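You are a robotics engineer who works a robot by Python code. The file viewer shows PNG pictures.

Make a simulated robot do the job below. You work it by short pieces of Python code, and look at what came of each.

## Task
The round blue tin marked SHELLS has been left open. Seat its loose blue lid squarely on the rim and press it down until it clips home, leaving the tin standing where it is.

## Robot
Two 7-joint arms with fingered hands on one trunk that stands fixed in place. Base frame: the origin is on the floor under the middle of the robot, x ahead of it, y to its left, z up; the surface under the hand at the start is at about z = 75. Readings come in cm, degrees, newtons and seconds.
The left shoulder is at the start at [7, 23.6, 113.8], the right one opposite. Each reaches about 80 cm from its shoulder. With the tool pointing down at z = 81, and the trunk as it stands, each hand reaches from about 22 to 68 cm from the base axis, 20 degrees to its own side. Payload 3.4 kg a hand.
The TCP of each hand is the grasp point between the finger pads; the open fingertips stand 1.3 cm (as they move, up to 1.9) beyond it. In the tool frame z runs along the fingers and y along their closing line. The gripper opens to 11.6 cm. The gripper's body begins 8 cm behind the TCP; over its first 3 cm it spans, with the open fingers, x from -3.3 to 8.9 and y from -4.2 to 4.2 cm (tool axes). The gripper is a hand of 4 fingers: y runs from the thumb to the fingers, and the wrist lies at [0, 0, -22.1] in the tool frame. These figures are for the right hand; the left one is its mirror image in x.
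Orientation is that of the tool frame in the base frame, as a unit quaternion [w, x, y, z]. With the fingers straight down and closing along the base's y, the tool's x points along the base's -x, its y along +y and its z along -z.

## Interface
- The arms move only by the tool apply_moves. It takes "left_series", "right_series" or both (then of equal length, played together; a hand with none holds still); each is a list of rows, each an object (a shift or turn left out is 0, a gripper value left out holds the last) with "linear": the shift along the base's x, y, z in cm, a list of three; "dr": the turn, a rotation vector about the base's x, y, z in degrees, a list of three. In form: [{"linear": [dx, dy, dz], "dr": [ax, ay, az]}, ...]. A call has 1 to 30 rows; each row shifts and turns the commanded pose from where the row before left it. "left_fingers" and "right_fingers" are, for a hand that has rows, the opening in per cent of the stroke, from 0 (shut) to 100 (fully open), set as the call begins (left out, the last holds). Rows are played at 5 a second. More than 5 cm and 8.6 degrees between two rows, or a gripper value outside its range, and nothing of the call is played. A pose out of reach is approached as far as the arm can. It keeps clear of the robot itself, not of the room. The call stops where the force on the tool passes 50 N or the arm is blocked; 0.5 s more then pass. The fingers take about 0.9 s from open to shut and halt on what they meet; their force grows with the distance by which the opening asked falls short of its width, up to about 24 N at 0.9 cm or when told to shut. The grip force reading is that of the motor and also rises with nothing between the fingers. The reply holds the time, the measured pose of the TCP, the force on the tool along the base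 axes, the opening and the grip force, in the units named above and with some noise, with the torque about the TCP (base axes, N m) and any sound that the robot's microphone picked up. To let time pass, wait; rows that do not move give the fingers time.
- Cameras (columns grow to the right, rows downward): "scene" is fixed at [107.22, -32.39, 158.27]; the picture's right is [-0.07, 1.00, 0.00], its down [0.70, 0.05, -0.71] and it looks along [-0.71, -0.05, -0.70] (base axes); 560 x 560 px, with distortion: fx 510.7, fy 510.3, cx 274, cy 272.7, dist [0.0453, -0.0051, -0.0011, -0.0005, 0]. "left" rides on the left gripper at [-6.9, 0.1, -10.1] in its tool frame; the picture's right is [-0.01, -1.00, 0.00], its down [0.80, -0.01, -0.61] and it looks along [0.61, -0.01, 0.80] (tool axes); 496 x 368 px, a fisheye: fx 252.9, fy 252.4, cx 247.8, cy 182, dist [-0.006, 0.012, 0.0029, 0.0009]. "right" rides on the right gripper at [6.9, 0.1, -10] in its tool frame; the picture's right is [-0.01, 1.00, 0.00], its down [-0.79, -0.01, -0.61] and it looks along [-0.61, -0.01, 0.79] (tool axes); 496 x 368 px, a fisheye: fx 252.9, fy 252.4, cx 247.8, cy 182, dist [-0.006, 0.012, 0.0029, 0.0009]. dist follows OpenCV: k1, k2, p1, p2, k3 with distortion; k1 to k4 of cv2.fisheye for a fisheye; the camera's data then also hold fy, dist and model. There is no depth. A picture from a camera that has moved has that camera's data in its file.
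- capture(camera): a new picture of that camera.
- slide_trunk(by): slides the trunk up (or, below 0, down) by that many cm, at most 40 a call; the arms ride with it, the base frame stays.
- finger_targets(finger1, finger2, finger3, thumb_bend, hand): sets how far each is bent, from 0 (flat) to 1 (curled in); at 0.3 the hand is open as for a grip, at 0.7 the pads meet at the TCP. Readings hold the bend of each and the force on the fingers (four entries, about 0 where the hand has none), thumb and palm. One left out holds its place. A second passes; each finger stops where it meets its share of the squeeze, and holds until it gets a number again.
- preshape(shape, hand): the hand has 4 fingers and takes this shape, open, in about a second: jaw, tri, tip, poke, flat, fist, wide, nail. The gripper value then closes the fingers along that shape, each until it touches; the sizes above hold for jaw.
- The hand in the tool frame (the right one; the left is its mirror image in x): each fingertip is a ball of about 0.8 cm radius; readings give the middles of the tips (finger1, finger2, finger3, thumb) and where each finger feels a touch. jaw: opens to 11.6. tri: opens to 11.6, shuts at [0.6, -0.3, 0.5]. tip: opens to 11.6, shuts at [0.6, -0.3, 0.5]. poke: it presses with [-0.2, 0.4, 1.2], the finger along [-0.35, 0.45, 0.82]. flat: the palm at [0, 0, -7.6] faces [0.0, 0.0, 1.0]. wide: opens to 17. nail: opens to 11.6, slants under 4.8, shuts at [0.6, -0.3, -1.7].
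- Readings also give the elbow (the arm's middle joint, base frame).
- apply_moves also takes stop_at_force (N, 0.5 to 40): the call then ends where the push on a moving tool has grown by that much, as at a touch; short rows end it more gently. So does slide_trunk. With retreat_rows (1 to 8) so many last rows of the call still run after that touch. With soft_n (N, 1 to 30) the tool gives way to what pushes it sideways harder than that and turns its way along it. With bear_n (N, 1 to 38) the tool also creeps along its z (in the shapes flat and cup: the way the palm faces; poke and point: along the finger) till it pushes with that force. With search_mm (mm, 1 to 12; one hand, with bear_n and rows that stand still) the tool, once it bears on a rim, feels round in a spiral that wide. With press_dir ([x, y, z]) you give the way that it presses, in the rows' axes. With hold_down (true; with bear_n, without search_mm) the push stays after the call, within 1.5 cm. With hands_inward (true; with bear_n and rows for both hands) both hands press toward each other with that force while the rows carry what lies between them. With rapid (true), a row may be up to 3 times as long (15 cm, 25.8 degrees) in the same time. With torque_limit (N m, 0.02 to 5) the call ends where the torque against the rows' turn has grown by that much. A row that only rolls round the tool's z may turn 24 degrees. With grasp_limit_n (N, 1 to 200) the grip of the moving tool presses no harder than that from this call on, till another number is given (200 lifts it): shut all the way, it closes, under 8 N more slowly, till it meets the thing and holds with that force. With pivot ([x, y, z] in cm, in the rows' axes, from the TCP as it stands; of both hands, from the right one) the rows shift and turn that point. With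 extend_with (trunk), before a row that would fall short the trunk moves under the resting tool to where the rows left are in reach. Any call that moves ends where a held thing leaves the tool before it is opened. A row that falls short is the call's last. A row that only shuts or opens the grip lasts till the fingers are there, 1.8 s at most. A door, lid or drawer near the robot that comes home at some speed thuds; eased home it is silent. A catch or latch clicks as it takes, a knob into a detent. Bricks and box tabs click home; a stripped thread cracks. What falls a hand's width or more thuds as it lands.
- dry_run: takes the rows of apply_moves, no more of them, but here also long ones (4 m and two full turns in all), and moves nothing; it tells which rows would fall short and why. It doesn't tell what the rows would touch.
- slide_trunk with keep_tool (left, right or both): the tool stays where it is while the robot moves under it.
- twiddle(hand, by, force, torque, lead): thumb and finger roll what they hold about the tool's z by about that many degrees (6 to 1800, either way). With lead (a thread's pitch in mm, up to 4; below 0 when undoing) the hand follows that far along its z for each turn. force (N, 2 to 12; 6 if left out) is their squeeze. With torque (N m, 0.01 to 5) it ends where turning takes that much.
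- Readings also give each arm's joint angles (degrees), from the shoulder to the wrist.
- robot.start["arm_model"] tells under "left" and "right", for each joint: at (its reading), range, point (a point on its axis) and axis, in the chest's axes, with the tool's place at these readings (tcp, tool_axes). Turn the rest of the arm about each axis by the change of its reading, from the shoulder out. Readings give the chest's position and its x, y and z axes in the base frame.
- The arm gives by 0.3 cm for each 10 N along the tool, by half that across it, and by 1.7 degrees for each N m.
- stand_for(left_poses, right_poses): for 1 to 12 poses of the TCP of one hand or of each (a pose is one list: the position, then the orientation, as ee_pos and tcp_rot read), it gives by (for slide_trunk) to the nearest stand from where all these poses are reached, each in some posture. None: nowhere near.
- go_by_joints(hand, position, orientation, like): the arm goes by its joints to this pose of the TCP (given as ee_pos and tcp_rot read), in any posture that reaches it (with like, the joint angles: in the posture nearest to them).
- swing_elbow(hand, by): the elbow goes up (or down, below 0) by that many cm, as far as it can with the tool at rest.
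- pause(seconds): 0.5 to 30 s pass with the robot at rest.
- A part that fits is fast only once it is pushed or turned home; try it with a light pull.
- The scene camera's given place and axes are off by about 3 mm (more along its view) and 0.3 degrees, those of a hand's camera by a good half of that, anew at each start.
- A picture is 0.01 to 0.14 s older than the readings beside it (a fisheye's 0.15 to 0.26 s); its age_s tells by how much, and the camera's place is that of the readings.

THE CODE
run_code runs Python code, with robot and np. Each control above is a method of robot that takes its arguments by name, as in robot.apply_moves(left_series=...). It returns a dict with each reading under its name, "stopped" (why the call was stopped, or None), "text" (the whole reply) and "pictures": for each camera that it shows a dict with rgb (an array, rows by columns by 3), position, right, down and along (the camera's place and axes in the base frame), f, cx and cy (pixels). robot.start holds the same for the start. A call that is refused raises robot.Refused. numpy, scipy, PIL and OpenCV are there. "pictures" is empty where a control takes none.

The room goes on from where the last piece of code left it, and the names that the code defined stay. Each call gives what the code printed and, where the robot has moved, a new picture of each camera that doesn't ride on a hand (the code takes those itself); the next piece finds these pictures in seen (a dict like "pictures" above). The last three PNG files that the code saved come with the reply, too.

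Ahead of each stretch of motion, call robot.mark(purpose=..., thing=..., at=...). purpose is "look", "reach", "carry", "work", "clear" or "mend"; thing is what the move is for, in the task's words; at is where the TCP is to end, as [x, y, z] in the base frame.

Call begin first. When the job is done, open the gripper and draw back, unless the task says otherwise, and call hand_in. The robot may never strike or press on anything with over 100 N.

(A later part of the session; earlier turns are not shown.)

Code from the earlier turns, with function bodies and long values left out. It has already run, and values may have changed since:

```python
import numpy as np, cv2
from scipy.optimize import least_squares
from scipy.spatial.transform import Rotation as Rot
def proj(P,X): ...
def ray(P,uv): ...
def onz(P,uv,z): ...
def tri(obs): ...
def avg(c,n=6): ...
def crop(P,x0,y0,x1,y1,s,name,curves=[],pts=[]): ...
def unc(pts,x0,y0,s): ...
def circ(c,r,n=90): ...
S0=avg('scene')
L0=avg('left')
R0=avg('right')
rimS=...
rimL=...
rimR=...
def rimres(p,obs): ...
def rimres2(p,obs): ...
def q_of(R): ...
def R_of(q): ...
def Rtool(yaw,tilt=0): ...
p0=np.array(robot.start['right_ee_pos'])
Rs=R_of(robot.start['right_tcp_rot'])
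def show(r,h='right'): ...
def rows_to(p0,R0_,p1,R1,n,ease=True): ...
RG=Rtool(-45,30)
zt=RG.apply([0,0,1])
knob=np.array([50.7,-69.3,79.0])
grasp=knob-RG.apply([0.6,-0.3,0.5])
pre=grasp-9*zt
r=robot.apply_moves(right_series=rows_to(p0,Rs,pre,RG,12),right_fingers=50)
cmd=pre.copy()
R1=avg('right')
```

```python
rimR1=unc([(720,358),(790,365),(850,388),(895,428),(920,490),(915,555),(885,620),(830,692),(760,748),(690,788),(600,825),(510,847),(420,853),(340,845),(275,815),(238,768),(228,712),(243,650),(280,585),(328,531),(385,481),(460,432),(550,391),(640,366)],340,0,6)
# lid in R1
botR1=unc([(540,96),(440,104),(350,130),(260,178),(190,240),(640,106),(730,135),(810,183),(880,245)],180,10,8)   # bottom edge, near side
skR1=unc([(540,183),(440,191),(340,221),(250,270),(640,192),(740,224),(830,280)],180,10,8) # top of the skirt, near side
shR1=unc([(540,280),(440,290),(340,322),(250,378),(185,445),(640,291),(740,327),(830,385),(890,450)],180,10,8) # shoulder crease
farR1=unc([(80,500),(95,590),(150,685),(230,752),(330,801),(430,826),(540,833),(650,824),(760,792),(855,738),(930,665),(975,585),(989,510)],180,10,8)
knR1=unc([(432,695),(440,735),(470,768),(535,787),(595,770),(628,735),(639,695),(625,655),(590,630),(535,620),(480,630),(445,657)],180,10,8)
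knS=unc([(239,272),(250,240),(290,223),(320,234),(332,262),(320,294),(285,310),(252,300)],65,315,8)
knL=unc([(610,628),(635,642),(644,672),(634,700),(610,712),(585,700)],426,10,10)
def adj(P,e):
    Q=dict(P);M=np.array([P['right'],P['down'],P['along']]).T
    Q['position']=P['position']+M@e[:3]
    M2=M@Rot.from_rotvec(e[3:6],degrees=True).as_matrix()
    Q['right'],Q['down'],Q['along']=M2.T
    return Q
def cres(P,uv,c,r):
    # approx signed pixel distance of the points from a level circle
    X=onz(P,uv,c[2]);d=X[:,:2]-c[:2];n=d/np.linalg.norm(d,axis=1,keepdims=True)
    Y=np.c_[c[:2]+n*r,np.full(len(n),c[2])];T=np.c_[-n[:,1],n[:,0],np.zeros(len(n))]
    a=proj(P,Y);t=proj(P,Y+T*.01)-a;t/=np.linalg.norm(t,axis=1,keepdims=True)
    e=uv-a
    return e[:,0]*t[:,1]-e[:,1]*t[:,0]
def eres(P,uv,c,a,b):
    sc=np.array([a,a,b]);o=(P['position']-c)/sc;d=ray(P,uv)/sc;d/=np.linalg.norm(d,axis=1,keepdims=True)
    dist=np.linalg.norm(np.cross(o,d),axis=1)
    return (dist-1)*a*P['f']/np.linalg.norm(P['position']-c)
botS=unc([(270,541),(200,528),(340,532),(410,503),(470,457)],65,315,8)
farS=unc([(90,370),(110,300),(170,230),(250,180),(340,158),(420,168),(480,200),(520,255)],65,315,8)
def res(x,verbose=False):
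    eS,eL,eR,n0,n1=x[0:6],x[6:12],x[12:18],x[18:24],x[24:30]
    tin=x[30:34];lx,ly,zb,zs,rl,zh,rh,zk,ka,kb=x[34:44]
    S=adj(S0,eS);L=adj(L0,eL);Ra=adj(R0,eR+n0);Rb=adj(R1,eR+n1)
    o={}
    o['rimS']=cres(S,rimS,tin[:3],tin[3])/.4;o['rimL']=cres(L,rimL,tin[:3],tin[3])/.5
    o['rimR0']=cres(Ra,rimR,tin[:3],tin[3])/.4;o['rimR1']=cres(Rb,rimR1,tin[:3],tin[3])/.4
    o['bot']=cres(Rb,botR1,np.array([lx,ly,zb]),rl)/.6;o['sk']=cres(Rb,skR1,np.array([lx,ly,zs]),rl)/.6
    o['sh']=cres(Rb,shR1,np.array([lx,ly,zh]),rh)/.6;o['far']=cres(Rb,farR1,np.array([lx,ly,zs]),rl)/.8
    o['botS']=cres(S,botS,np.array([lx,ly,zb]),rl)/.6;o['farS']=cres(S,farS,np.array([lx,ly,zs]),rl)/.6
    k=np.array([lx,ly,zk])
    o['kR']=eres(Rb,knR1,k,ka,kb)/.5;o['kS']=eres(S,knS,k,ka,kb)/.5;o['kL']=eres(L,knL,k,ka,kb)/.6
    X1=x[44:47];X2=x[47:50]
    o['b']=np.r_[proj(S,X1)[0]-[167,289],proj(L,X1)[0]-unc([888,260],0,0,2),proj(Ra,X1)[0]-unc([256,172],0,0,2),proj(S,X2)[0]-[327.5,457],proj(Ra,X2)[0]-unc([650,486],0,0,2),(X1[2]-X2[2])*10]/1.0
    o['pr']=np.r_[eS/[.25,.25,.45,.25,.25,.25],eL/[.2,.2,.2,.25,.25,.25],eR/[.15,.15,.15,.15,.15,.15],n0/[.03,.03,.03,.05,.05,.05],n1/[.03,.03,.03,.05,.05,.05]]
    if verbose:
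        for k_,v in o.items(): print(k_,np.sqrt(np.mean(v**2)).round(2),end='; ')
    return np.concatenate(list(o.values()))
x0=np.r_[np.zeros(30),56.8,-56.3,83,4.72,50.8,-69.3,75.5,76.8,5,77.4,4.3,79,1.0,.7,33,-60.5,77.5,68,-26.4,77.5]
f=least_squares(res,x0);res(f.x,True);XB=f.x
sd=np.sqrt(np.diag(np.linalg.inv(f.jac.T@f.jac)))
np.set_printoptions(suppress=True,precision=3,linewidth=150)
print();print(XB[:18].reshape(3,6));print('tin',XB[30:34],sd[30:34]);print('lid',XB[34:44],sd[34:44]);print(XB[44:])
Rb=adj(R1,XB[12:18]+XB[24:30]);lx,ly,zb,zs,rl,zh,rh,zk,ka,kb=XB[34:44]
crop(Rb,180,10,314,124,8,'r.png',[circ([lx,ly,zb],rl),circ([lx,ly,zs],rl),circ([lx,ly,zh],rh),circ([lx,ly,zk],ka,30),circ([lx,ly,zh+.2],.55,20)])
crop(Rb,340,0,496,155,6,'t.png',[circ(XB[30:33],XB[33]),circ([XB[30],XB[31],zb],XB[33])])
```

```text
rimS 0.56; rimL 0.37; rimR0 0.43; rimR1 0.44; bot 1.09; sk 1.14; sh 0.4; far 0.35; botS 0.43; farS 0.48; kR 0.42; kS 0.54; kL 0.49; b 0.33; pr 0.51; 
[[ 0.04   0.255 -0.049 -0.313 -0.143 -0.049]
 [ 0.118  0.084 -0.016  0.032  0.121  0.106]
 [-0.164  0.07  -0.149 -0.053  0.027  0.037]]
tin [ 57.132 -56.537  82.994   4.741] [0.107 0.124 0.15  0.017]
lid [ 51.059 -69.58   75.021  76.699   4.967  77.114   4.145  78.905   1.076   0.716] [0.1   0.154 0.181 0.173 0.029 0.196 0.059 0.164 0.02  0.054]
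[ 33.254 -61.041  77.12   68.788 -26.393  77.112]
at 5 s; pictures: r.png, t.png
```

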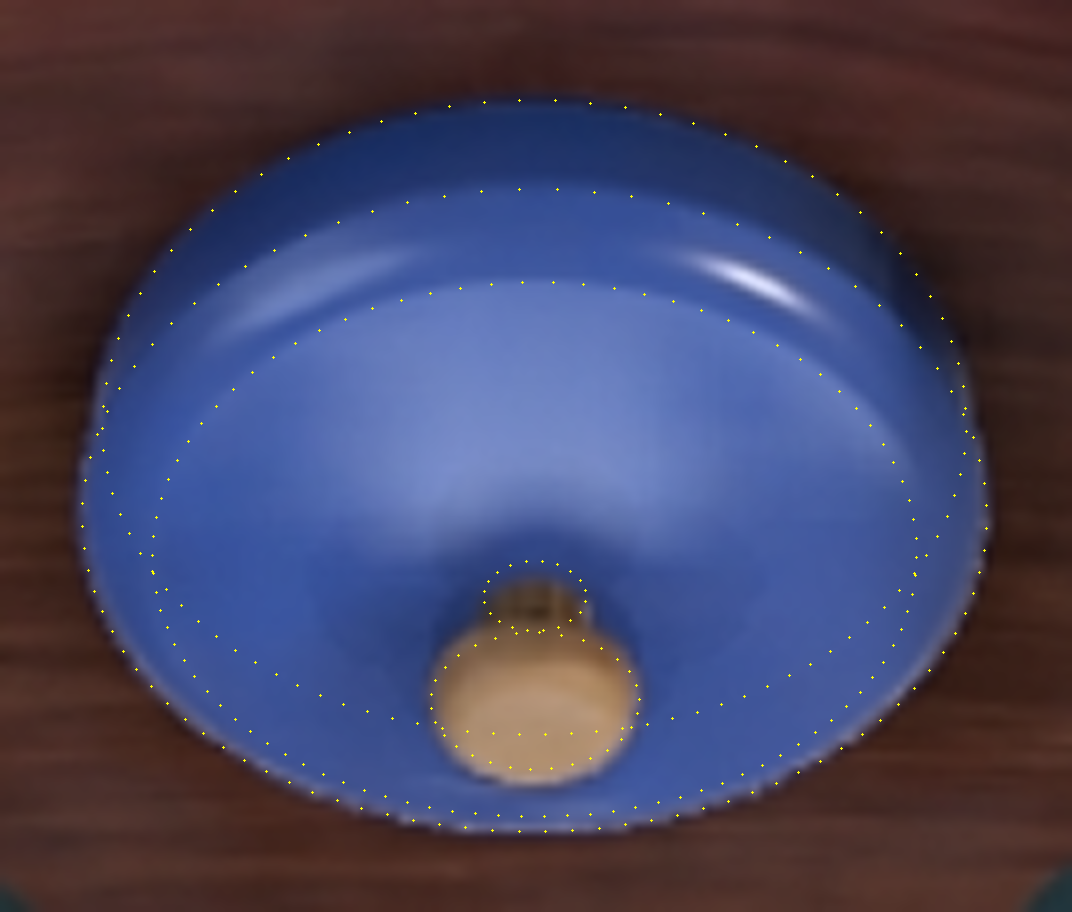

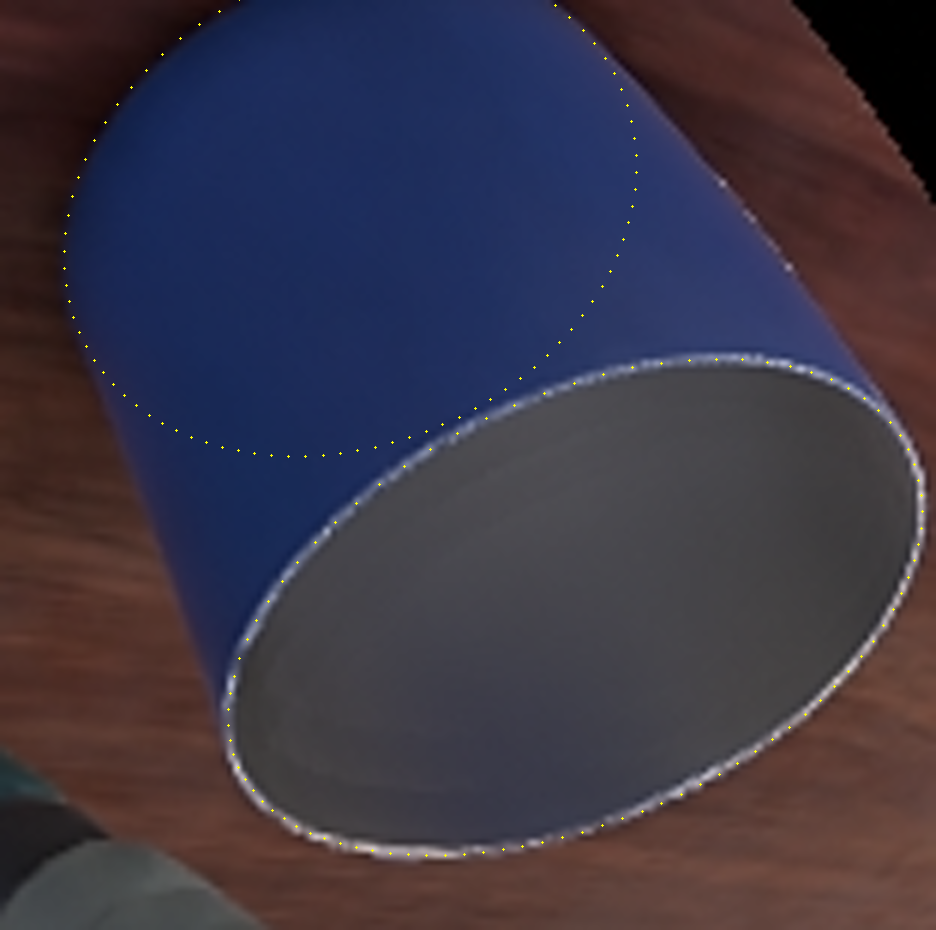

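```python
def state(n=8):
    rs=[robot.capture(camera='right') for i in range(n)]
    if 'right_ee_pos' not in rs[0]:
        print(rs[0].keys());return None
    p=np.mean([r['right_ee_pos'] for r in rs],0);R=R_of(np.mean([r['right_tcp_rot'] for r in rs],0))
    return p,R,np.mean([r['right_fingertips'] for r in rs],0),np.mean([r['right_force'] for r in rs],0)
st=state();print(st)
knob=np.array([51.06,-69.58,78.8])
grasp=knob-RG.apply([1.88,0,0.47]);print(grasp)
robot.mark(purpose='reach',thing='blue lid',at=[float(v) for v in grasp])
r=robot.apply_moves(right_series=rows_to(cmd,RG,grasp,RG,8)+[{'linear':[0,0,0]}],right_fingers=38);show(r);cmd=grasp.copy()
R2=avg('right');S2=avg('scene');eR=XB[12:18];eS=XB[:6]
p=np.array(r['right_ee_pos']);R=R_of(r['right_tcp_rot']);tips=p+R.apply(r['right_fingertips']);print(tips)
Rc=adj(R2,eR)
crop(Rc,100,0,400,240,4,'r.png',[circ([lx,ly,zb],rl),circ([lx,ly,zs],rl),circ([lx,ly,zh],rh),circ([lx,ly,zk],ka,30)],pts=proj(Rc,tips))
crop(adj(S2,eS),65,295,205,415,8,'z.png',[circ([lx,ly,zk],ka,30)],pts=proj(adj(S2,eS),tips))
```

```text
dict_keys(['stopped', 'text', 'taken', 'pictures'])
None
[ 52.045 -70.565  80.147]
stopped None
time 6.4
right_ee_pos [50.82, -69.76, 81.86]
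right_tcp_rot [0.238, 0.37, 0.893, -0.098]
right_force [-0.7, 0.5, 0.4]
right_moment [0.01, -0.01, 0.01]
right_gripper_width 4.46
right_grip_force 0.1
right_bend [0.55, 0.55, 0.55, 0.54]
right_finger forces [0.0, 0.0, 0.1, 0.0, 0.0, 0.0]
right_fingertips [[1.95, 3.01, 0.47], [-1.9, 2.99, 0.44], [-1.94, -3.06, 0.49], [1.86, -3.05, 0.39]]
right_joint angles [-66.6, 121.4, 8.7, 55.2, -51.4, 25.6, 116.1]
chest position [0.34, -0.37, 113.9]
>> right hand out of reach, approached as far as the arm can: row 6 (row 6: joint 1 at its end (1 is at the shoulder); short by 0.6 cm and 0.0 degrees)
>> right joints allow a turn about the tool's z of: [70.0, -290.0]
[[ 51.918 -66.599  80.486]
 [ 54.254 -68.966  82.426]
 [ 50.019 -73.287  82.396]
 [ 47.66  -70.912  80.593]]
at 6 s; pictures: scene, r.png, z.png
```

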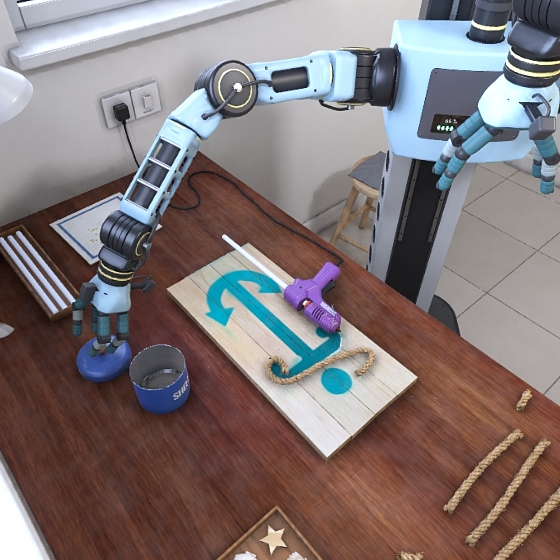

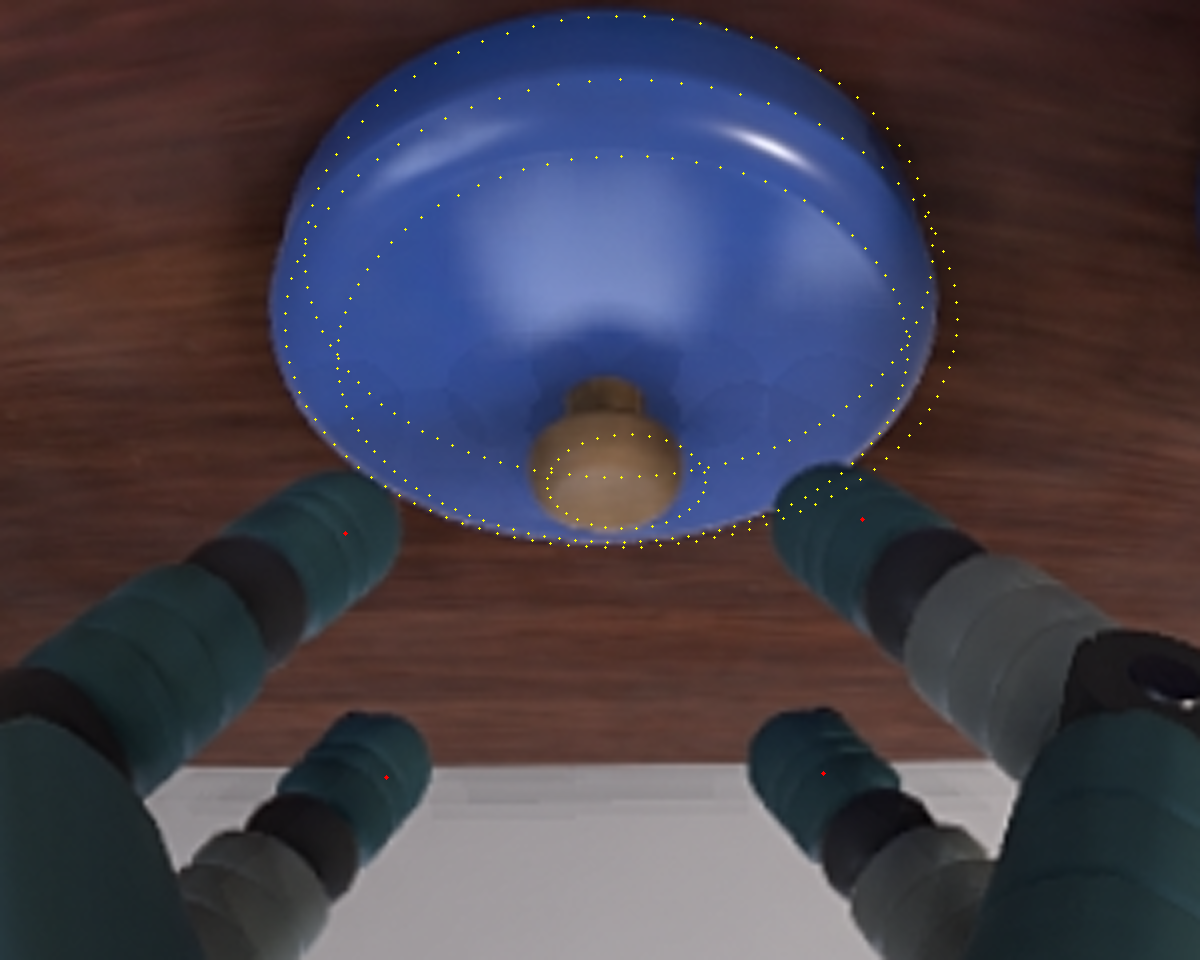

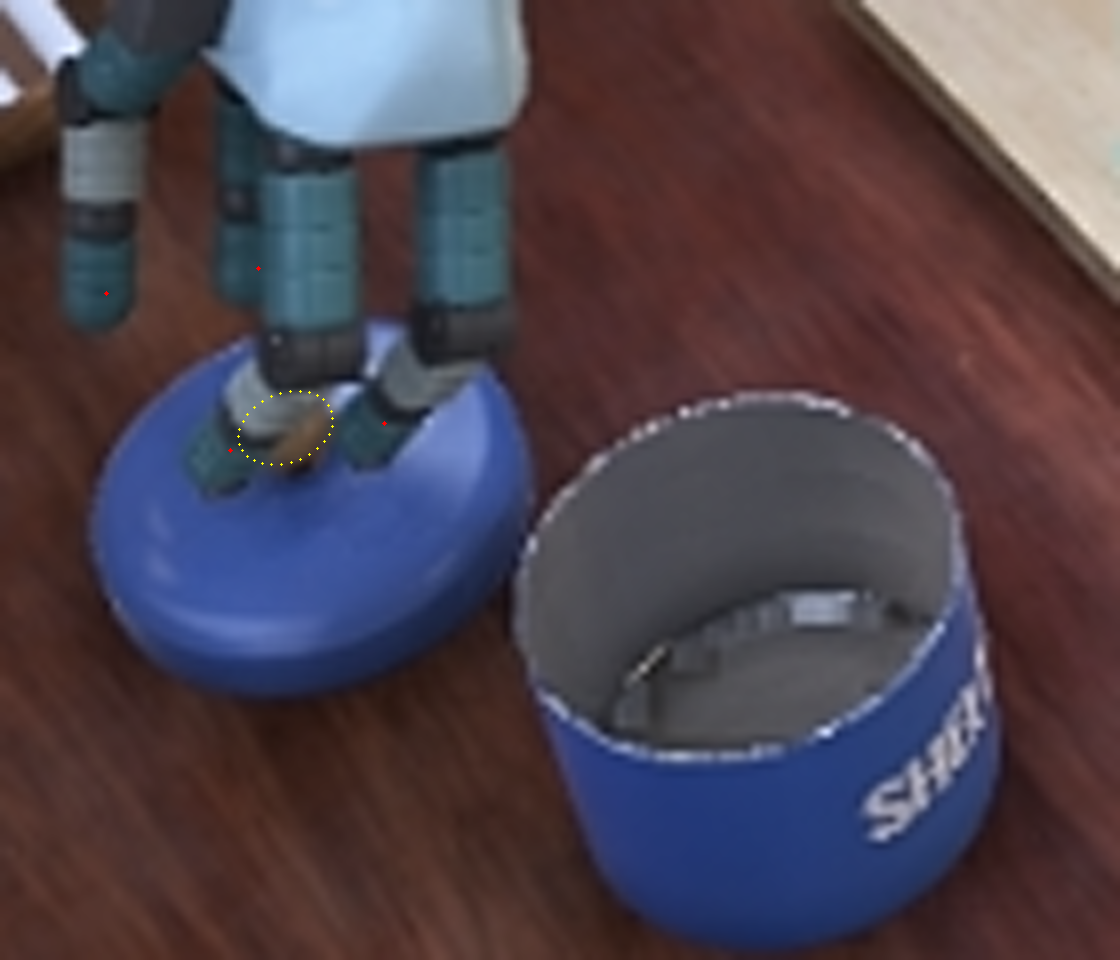

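```python
print(R2['position'],p+R.apply([6.9,.1,-10]))
robot.mark(purpose='reach',thing='blue lid',at=[float(v) for v in grasp])
r=robot.slide_trunk(by=-10,keep_tool='right');show(r)
p=np.array(r['right_ee_pos']);R=R_of(r['right_tcp_rot'])
rows=[{'linear':list(grasp-p)},{'linear':[0,0,10]},{'linear':[6.07,13.04,0]},{'linear':[0,0,-4]}]
print(robot.dry_run(right_series=rows)['text'])
R3=avg('right',10);S3=avg('scene')
tips=p+R.apply(r['right_fingertips']);print(tips)
print(R3['position'],p+R.apply([6.9,.1,-10]))
Rc=adj(R3,eR)
crop(Rc,100,0,400,240,4,'r.png',[circ([lx,ly,zb],rl),circ([lx,ly,zs],rl),circ([lx,ly,zh],rh),circ([lx,ly,zk],ka,30)],pts=proj(Rc,tips))
```

```text
[ 43.13 -61.98  87.03] [ 43.137 -61.945  87.105]
stopped None
time 8.7
right_ee_pos [50.97, -69.61, 81.93]
right_tcp_rot [0.238, 0.37, 0.893, -0.098]
right_force [0.3, 0.4, 0.8]
right_moment [0.02, 0.02, 0.0]
right_gripper_width 4.46
right_grip_force 0.0
right_bend [0.55, 0.55, 0.55, 0.54]
right_finger forces [0.1, 0.0, 0.0, 0.1, 0.0, 0.1]
right_fingertips [[1.95, 3.01, 0.47], [-1.9, 2.99, 0.44], [-1.94, -3.06, 0.49], [1.86, -3.05, 0.39]]
right_joint angles [-41.5, 123.0, -4.5, 62.6, -54.2, 35.6, 116.4]
chest position [0.33, -0.3, 103.76]
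every row is in reach
right fingertips at the last pose, as now bent (base frame): [[59.2, -54.5, 84.7], [61.5, -56.8, 86.7], [57.3, -61.0, 86.7], [54.9, -58.7, 84.8]]
[[ 52.068 -66.449  80.556]
 [ 54.404 -68.816  82.496]
 [ 50.169 -73.137  82.466]
 [ 47.81  -70.762  80.663]]
[ 43.18 -61.96  87.25] [ 43.287 -61.795  87.175]
at 9 s; pictures: scene, r.png
```

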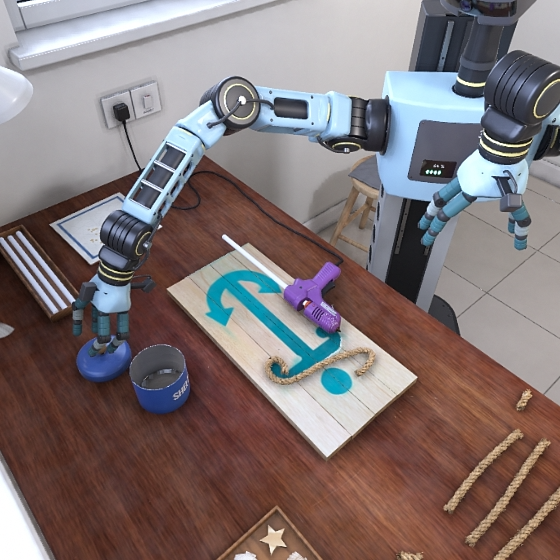

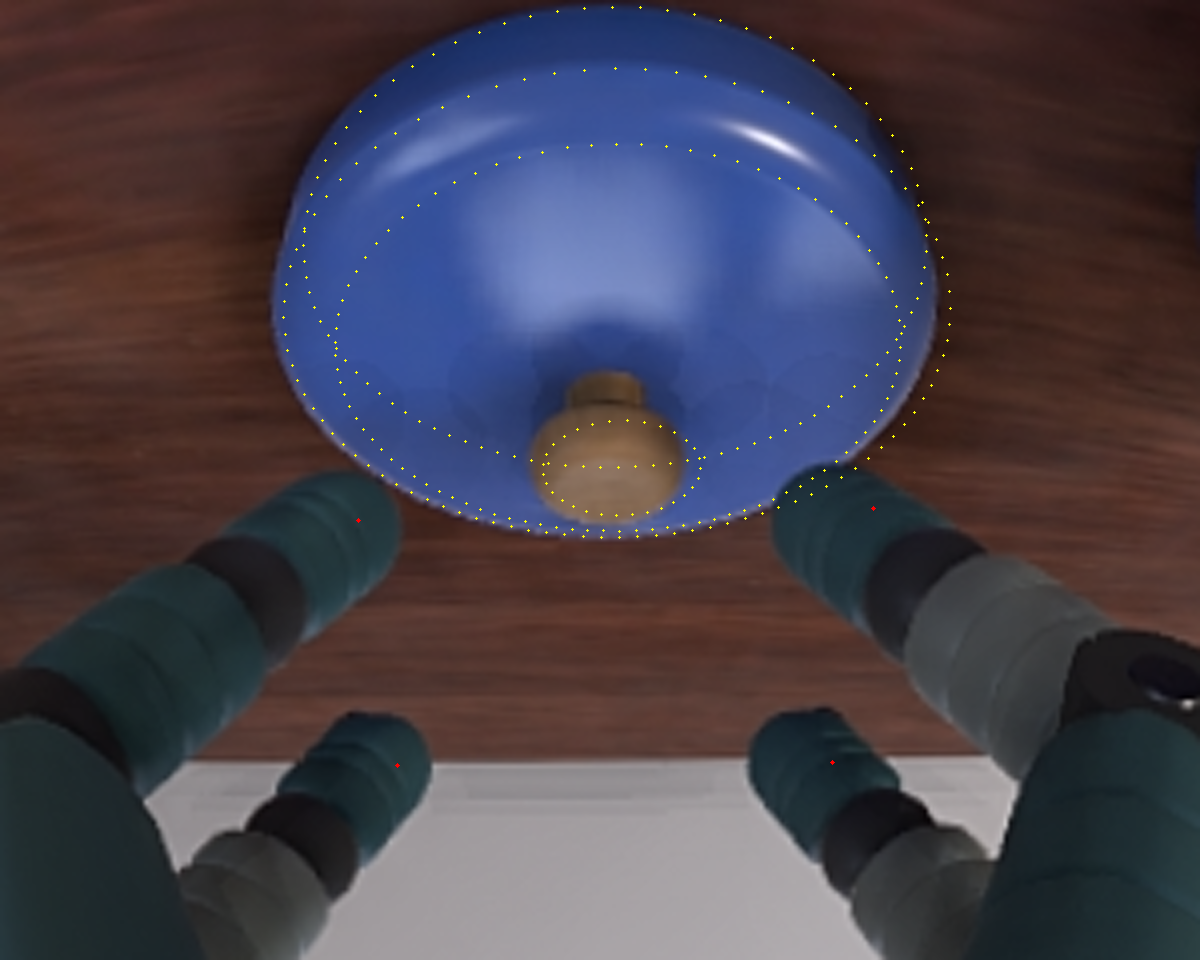

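```python
def blue_edge(P,model_pts,centre_uv,w=5):
    # sub-pixel blue/not-blue edge along the outward normals of a projected curve
    im=P['rgb'].astype(np.float32);g=(im[...,2]-im[...,0])/(im.sum(2)+30)
    out=[]
    uv=proj(P,model_pts)
    for i in range(1,len(uv)-1):
        t=uv[i+1]-uv[i-1];n=np.array([t[1],-t[0]]);n/=np.linalg.norm(n)
        if n@(uv[i]-centre_uv)<0:n=-n
        s=np.arange(-w,w+.01,.1);q=uv[i]+s[:,None]*n
        if q[:,0].min()<0 or q[:,1].min()<0 or q[:,0].max()>im.shape[1]-1 or q[:,1].max()>im.shape[0]-1: continue
        v=cv2.remap(g,q[:,0].astype(np.float32)[None],q[:,1].astype(np.float32)[None],cv2.INTER_LINEAR)[0]
        hi,lo=v[:8].mean(),v[-8:].mean()
        if hi<.1 or lo>-.02: continue
        k=np.where(v<(hi+lo)/2)[0][0];out.append(q[k])
    return np.array(out)
def arc(c,r,a0,a1,n=30):
    t=np.radians(np.linspace(a0,a1,n));return np.c_[c[0]+r*np.cos(t),c[1]+r*np.sin(t),np.full(n,c[2])]
def lid_edges(P,c):
    cu=proj(P,c+[0,0,1])[0]
    return blue_edge(P,arc(c,rl,135-58,135+58),cu),blue_edge(P,arc(c+[0,0,zs-zb],rl,-45-110,-45+110,50),cu)
Rc=adj(R3,np.array([0,0.07,-.15,0,0,0]))
bot3,far3=lid_edges(Rc,np.array([lx,ly,zb]))
bot1,far1=lid_edges(Rb,np.array([lx,ly,zb]))
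kn3=unc([(529,463),(537,495),(565,516),(606,524),(648,515),(675,494),(683,462),(672,428),(645,407),(567,408),(540,430)],100,0,4)
tipuv=[unc([(772,515),(779,490),(800,470),(830,463),(776,545)],100,0,4),unc([(749,765),(756,735),(780,714),(755,795)],100,0,4),
       unc([(431,768),(425,740),(402,717),(425,797)],100,0,4),unc([(402,522),(395,497),(372,477),(345,471),(397,550)],100,0,4)]
tipT=np.array([[1.95,3.01,.47],[-1.9,2.99,.44],[-1.94,-3.06,.49],[1.86,-3.05,.39]])
tipT[:,0]=[1.9,-1.9,-1.9,1.9];tipT[:,2]=.46
# nominal camera in the tool frame
Mc=np.array([R3['right'],R3['down'],R3['along']]).T
camT={'position':np.array([6.9,.07,-10.04]),**{k:R3[k] for k in ['f','fy','cx','cy','dist','model']}}
Mt=R.inv().as_matrix()@Mc;camT['right'],camT['down'],camT['along']=Mt.T;print(Mt.T)
def res2(x,verbose=False):
    eS,eL,eR,n0,n1=x[0:6],x[6:12],x[12:18],x[18:24],x[24:30]
    tin=x[30:34];lx,ly,zb,zs,rl,zh,rh,zk,ka,kb=x[34:44];n3=x[50:56];rt=x[56]
    S=adj(S0,eS);L=adj(L0,eL);Ra=adj(R0,eR+n0);Rb=adj(R1,eR+n1);Rc=adj(R3,eR+n3)
    o={}
    o['rimS']=cres(S,rimS,tin[:3],tin[3])/.4;o['rimL']=cres(L,rimL,tin[:3],tin[3])/.5
    o['rimR0']=cres(Ra,rimR,tin[:3],tin[3])/.4;o['rimR1']=cres(Rb,rimR1,tin[:3],tin[3])/.4
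    B=np.array([lx,ly,zb]);T=np.array([lx,ly,zs])
    o['bot']=cres(Rb,bot1,B,rl)/.8;o['far']=cres(Rb,far1,T,rl)/.8
    o['bot3']=cres(Rc,bot3,B,rl)/.8;o['far3']=cres(Rc,far3,T,rl)/.8
    o['sh']=cres(Rb,shR1,np.array([lx,ly,zh]),rh)/.6
    o['botS']=cres(S,botS,B,rl)/.6;o['farS']=cres(S,farS,T,rl)/.6
    k=np.array([lx,ly,zk])
    o['kR']=eres(Rb,knR1,k,ka,kb)/.5;o['k3']=eres(Rc,kn3,k,ka,kb)/.7;o['kS']=eres(S,knS,k,ka,kb)/.5;o['kL']=eres(L,knL,k,ka,kb)/.6
    C=adj(camT,eR)
    o['tips']=np.concatenate([eres(C,u,t,rt,rt) for u,t in zip(tipuv,tipT)])/1.5
    X1=x[44:47];X2=x[47:50]
    o['b']=np.r_[proj(S,X1)[0]-[167,289],proj(L,X1)[0]-unc([888,260],0,0,2),proj(Ra,X1)[0]-unc([256,172],0,0,2),proj(S,X2)[0]-[327.5,457],proj(Ra,X2)[0]-unc([650,486],0,0,2),(X1[2]-X2[2])*10]/1.0
    sn=[.07,.07,.07,.1,.1,.1]
    o['pr']=np.r_[eS/[.25,.25,.45,.25,.25,.25],eL/[.2,.2,.2,.25,.25,.25],eR/[.15,.15,.15,.15,.15,.15],n0/sn,n1/sn,n3/sn]
    if verbose:
        for k_,v in o.items(): print(k_,len(v),np.sqrt(np.mean(v**2)).round(2),end='; ')
    return np.concatenate(list(o.values()))
f=least_squares(res2,np.r_[XB,np.zeros(6),.8],loss='soft_l1');res2(f.x,True);X2_=f.x
print();print(X2_[:30].reshape(5,6),X2_[50:]);print('tin',X2_[30:34]);print('lid',X2_[34:44])
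eR=X2_[12:18];eS=X2_[:6];lx,ly,zb,zs,rl,zh,rh,zk,ka,kb=X2_[34:44];tin=X2_[30:34]
Rc=adj(R3,eR+X2_[50:56]);C=adj(camT,eR)
def w2tool(P,X):
    M=np.array([P['right'],P['down'],P['along']]);Mt=np.array([C['right'],C['down'],C['along']])
    return C['position']+Mt.T@(M@(np.array(X)-P['position']))
kt=w2tool(Rc,[lx,ly,zk]);print('knob in tool',kt,'shift',RG.apply(kt-[1.9,-.02,.46]))
crop(Rc,100,0,400,240,4,'r.png',[circ([lx,ly,zb],rl),circ([lx,ly,zs],rl),circ([lx,ly,zh],rh),circ([lx,ly,zk],ka,30)],pts=list(proj(C,tipT))+list(bot3)+list(far3))
```

```text
[[-0.009  1.     0.001]
 [-0.794 -0.006 -0.608]
 [-0.608 -0.006  0.794]]
rimS 18 0.56; rimL 19 0.4; rimR0 19 0.43; rimR1 24 0.38; bot 28 0.19; far 48 0.36; bot3 20 0.39; far3 34 0.63; sh 9 0.43; botS 5 0.29; farS 8 0.48; kR 12 0.47; k3 11 0.42; kS 8 0.55; kL 6 0.46; tips 18 0.46; b 11 0.29; pr 36 0.7; 
[[ 0.08   0.238 -0.119 -0.278 -0.034 -0.055]
 [ 0.045  0.098 -0.007 -0.002  0.029  0.114]
 [ 0.019  0.043 -0.362  0.048  0.046  0.109]
 [ 0.014  0.028  0.007 -0.033  0.023 -0.01 ]
 [-0.158 -0.066  0.022  0.003 -0.023  0.048]] [ 0.039  0.041 -0.028  0.06   0.014 -0.001  0.804]
tin [ 57.033 -56.357  82.989   4.747]
lid [ 50.926 -69.387  74.923  76.698   4.982  77.098   4.144  78.87    1.073   0.718]
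knob in tool [1.762 0.245 2.608] shift [ 1.032 -0.656 -1.791]
at 9 s; pictures: r.png
```

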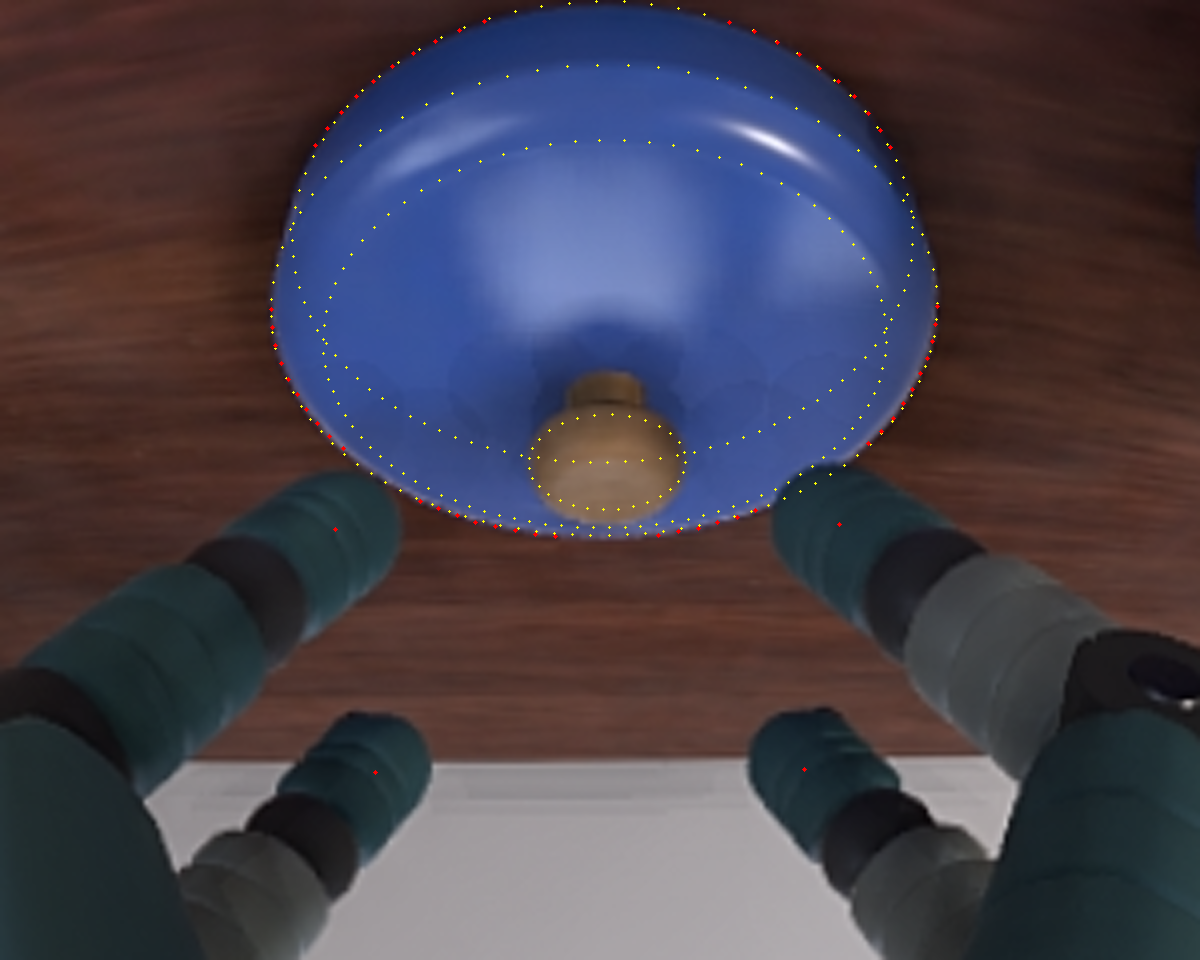

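```python
d=np.array([1.03,-.66,-1.88])
robot.mark(purpose='reach',thing='blue lid',at=[float(v) for v in p+d])
r=robot.apply_moves(right_series=rows_to([0,0,0],RG,d,RG,4)+[{'linear':[0,0,0]}]);show(r)
R4=avg('right',6)
def camW(p,R):
    Q=dict(C);Q['position']=np.array(p)+R.apply(C['position'])
    for k in ['right','down','along']:Q[k]=R.apply(C[k])
    return Q
def fit_lid(P,c0,tilt=False):
    c=np.array(c0,float)
    for it in range(2):
        b,fa=lid_edges(P,c)
        f=least_squares(lambda c:np.r_[cres(P,b,c,rl),cres(P,fa,c+[0,0,zs-zb],rl)],c,loss='soft_l1',f_scale=.5);c=f.x
    return c,len(b),len(fa),np.std(f.fun)
Rc=adj(R4,eR);c=fit_lid(Rc,[lx,ly,zb]);print(c)
kt=w2tool(Rc,c[0]+[0,0,zk-zb]);print('knob in tool',kt,'shift',RG.apply(kt-[1.9,-.02,.46]))
c=c[0]
crop(Rc,100,0,400,240,4,'r.png',[circ(c,rl),circ(c+[0,0,zs-zb],rl),circ(c+[0,0,zk-zb],ka,30)],pts=list(proj(C,tipT)))
```

```text
stopped None
time 10.0
right_ee_pos [51.87, -70.33, 80.08]
right_tcp_rot [0.237, 0.37, 0.893, -0.098]
right_force [0.2, -0.3, -0.6]
right_moment [-0.02, 0.01, -0.01]
right_gripper_width 4.46
right_grip_force 0.0
right_bend [0.55, 0.55, 0.55, 0.54]
right_finger forces [0.0, 0.0, 0.1, 0.0, 0.0, 0.1]
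right_fingertips [[1.95, 3.01, 0.47], [-1.9, 2.99, 0.44], [-1.94, -3.06, 0.49], [1.86, -3.05, 0.39]]
right_joint angles [-50.8, 122.8, 1.8, 56.4, -51.1, 35.2, 113.5]
chest position [0.35, -0.3, 103.76]
>> right joints allow a turn about the tool's z of: [100.0, -290.0]
(array([ 50.939, -69.439,  74.775]), 17, 28, np.float64(0.7024402436797784))
knob in tool [ 1.779 -0.02   0.482] shift [ 0.082 -0.082  0.042]
at 10 s; pictures: scene, r.png
```

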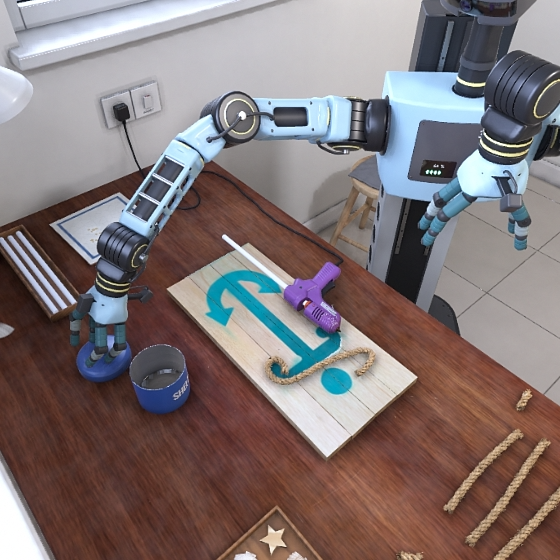

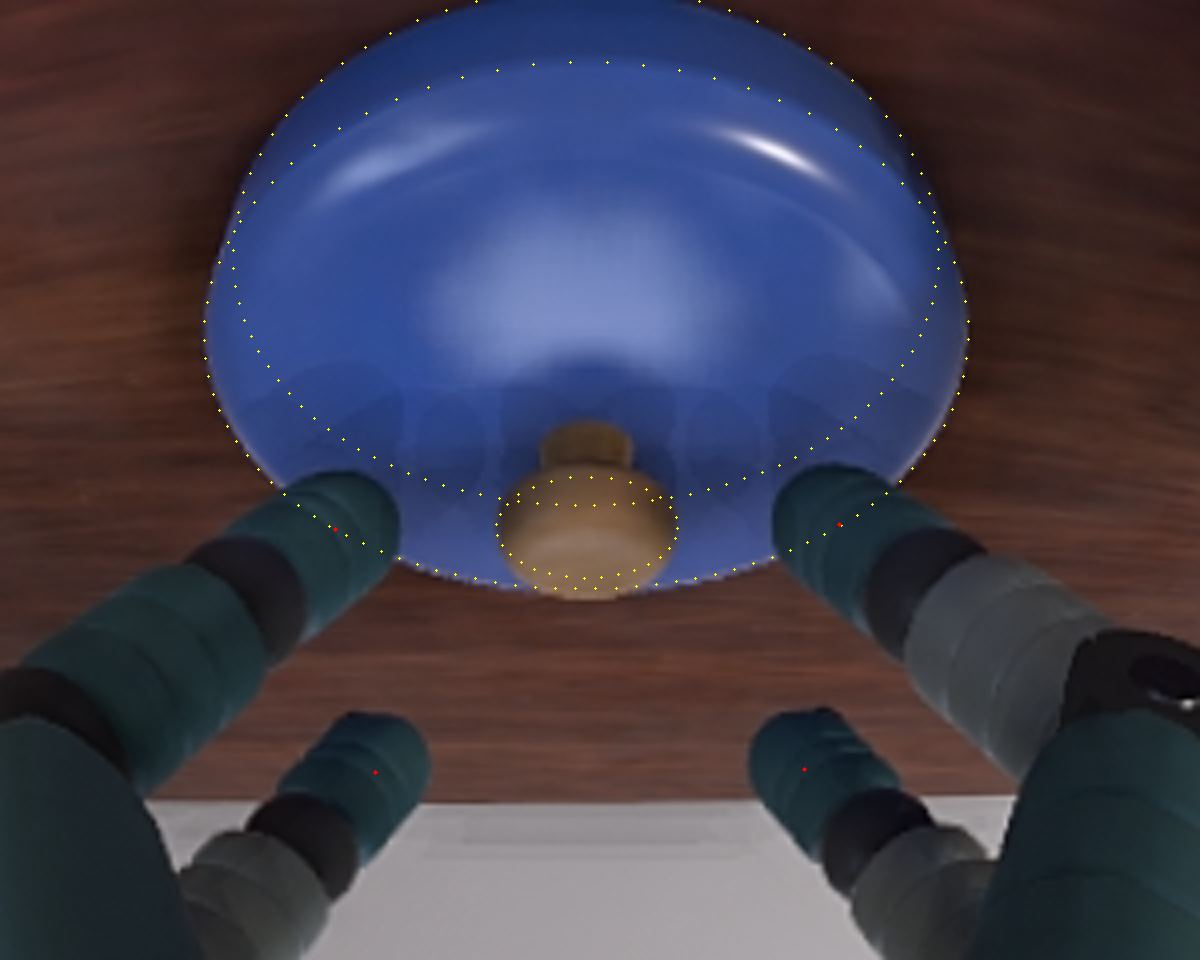

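```python
r=robot.apply_moves(right_series=[{'linear':[.07,-.07,0]}]+[{'linear':[0,0,0]}]*5,right_fingers=0,grasp_limit_n=16);show(r)
R5=avg('right',6)
Rc=adj(R5,eR);c=fit_lid(Rc,c);print(c);c=c[0]
kt=w2tool(Rc,c+[0,0,zk-zb]);print('knob in tool',kt)
crop(Rc,100,0,400,240,4,'r.png',[circ(c,rl),circ(c+[0,0,zs-zb],rl),circ(c+[0,0,zk-zb],ka,30)],pts=list(proj(C,np.array(r['right_fingertips']))))
```

```text
stopped None
time 12.6
right_ee_pos [52.01, -70.41, 80.22]
right_tcp_rot [0.238, 0.37, 0.893, -0.098]
right_force [0.4, -1.1, -0.1]
right_moment [0.0, -0.04, 0.01]
right_gripper_width 1.04
right_grip_force 16.2
right_bend [0.65, 0.71, 0.71, 0.64]
right_finger forces [14.5, 0.0, 0.0, 0.0, 14.5, 0.0]
right_fingertips [[1.94, 1.59, 0.44], [-1.92, 0.49, 0.55], [-1.92, -0.47, 0.61], [1.92, -1.4, 0.45]]
right_joint angles [-51.4, 122.9, 2.4, 55.8, -50.8, 35.4, 113.1]
chest position [0.34, -0.3, 103.76]
>> right_mean force: [0.01, -0.05, 0.28]
>> right_touch: [[1.97, 1.08, 0.35], -, -, [2.01, -0.96, 0.36]]
>> right joints allow a turn about the tool's z of: [100.0, -290.0]
(array([ 51.014, -69.186,  74.833]), 14, 24, np.float64(0.28925203024230095))
knob in tool [ 2.018 -0.027  0.334]
at 13 s; pictures: scene, r.png
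```

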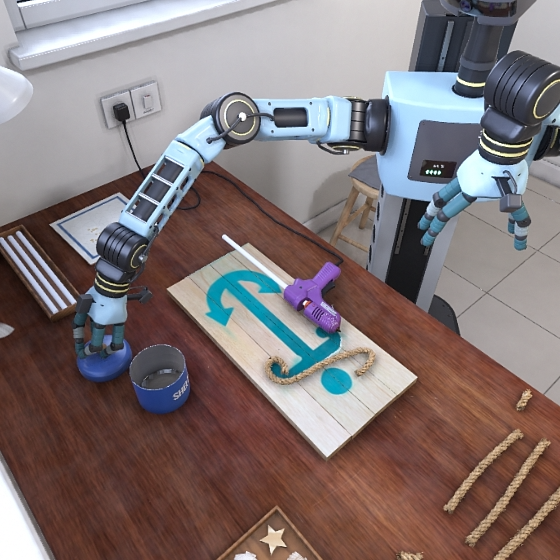

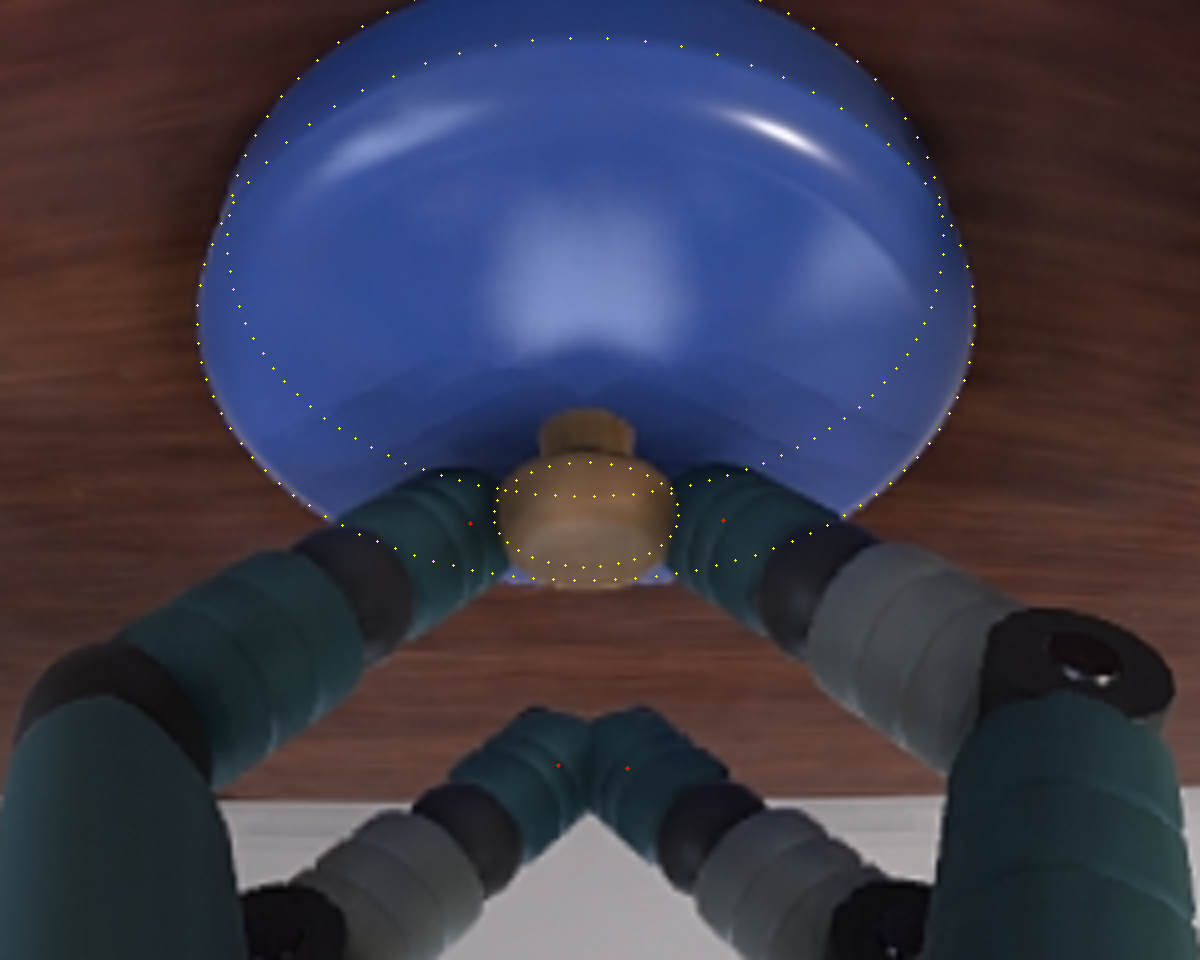

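```python
pg=np.array([51.97,-70.39,80.13])
lid0=np.array([50.93,-69.39])+np.array([-.1,.1])
tot=np.r_[tin[:2]-lid0,0];print(tot)
u=tot/np.linalg.norm(tot)
path=[(0,.4),(0,1.4),(0,3.2),(.2,5.4),(.7,7.5),(1.6,9.2),(3.0,10.1),(4.6,10.4),(5.7,10.4),(6.2,10.4)]
pts=np.array([np.zeros(3)]+[u*a+[0,0,b] for a,b in path])
rows=[{'linear':[float(v) for v in d]} for d in np.diff(pts,axis=0)]+[{'linear':[0,0,0]}]
dr_=robot.dry_run(right_series=rows+[{'linear':list(tot-u*6.2)},{'linear':[0,0,-4.5]}])['text'];print(dr_)
if dr_.startswith('every row'):
    robot.mark(purpose='carry',thing='blue lid',at=[float(v) for v in pg+tot+[0,0,8]])
    r=robot.apply_moves(right_series=rows);show(r);done=pts[-1].copy()
    R6=avg('right',8);S6=avg('scene');L6=avg('left')
    Rc=adj(R6,eR);c=np.r_[lid0,zb]+done
    crop(Rc,100,0,496,240,3,'r.png',[circ(c,rl),circ(c+[0,0,zs-zb],rl),circ(c+[0,0,zk-zb],ka,30),circ(tin[:3],tin[3])])
    crop(adj(S6,eS),65,295,205,415,8,'z.png',[circ(c,rl),circ(c+[0,0,zs-zb],rl),circ(tin[:3],tin[3])])
    crop(L6,346,0,496,150,6,'l.png')
```

```text
[ 6.203 12.933  0.   ]
every row is in reach
right fingertips at the last pose, as now bent (base frame): [[58.4, -55.3, 84.6], [59.9, -58.5, 86.5], [59.2, -59.2, 86.5], [56.2, -57.5, 84.6]]
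stopped None
time 15.2
right_ee_pos [54.69, -64.69, 90.36]
right_tcp_rot [0.238, 0.37, 0.893, -0.099]
right_force [0.2, 0.3, -0.4]
right_moment [-0.03, 0.03, -0.01]
right_gripper_width 1.04
right_grip_force 16.2
right_bend [0.65, 0.71, 0.71, 0.64]
right_finger forces [13.1, 0.0, 0.0, 0.0, 13.8, 0.0]
right_fingertips [[1.94, 1.59, 0.44], [-1.92, 0.49, 0.55], [-1.92, -0.47, 0.61], [1.92, -1.4, 0.45]]
right_joint angles [-35.1, 132.7, -3.9, 64.2, -52.1, 44.7, 121.3]
chest position [0.34, -0.28, 103.76]
>> right_touch: [[2.01, 1.11, 0.54], -, -, [2.01, -1.0, 0.38]]
>> right joints allow a turn about the tool's z of: [60.0, -300.0]
at 15 s; pictures: scene, r.png, z.png, l.png
```

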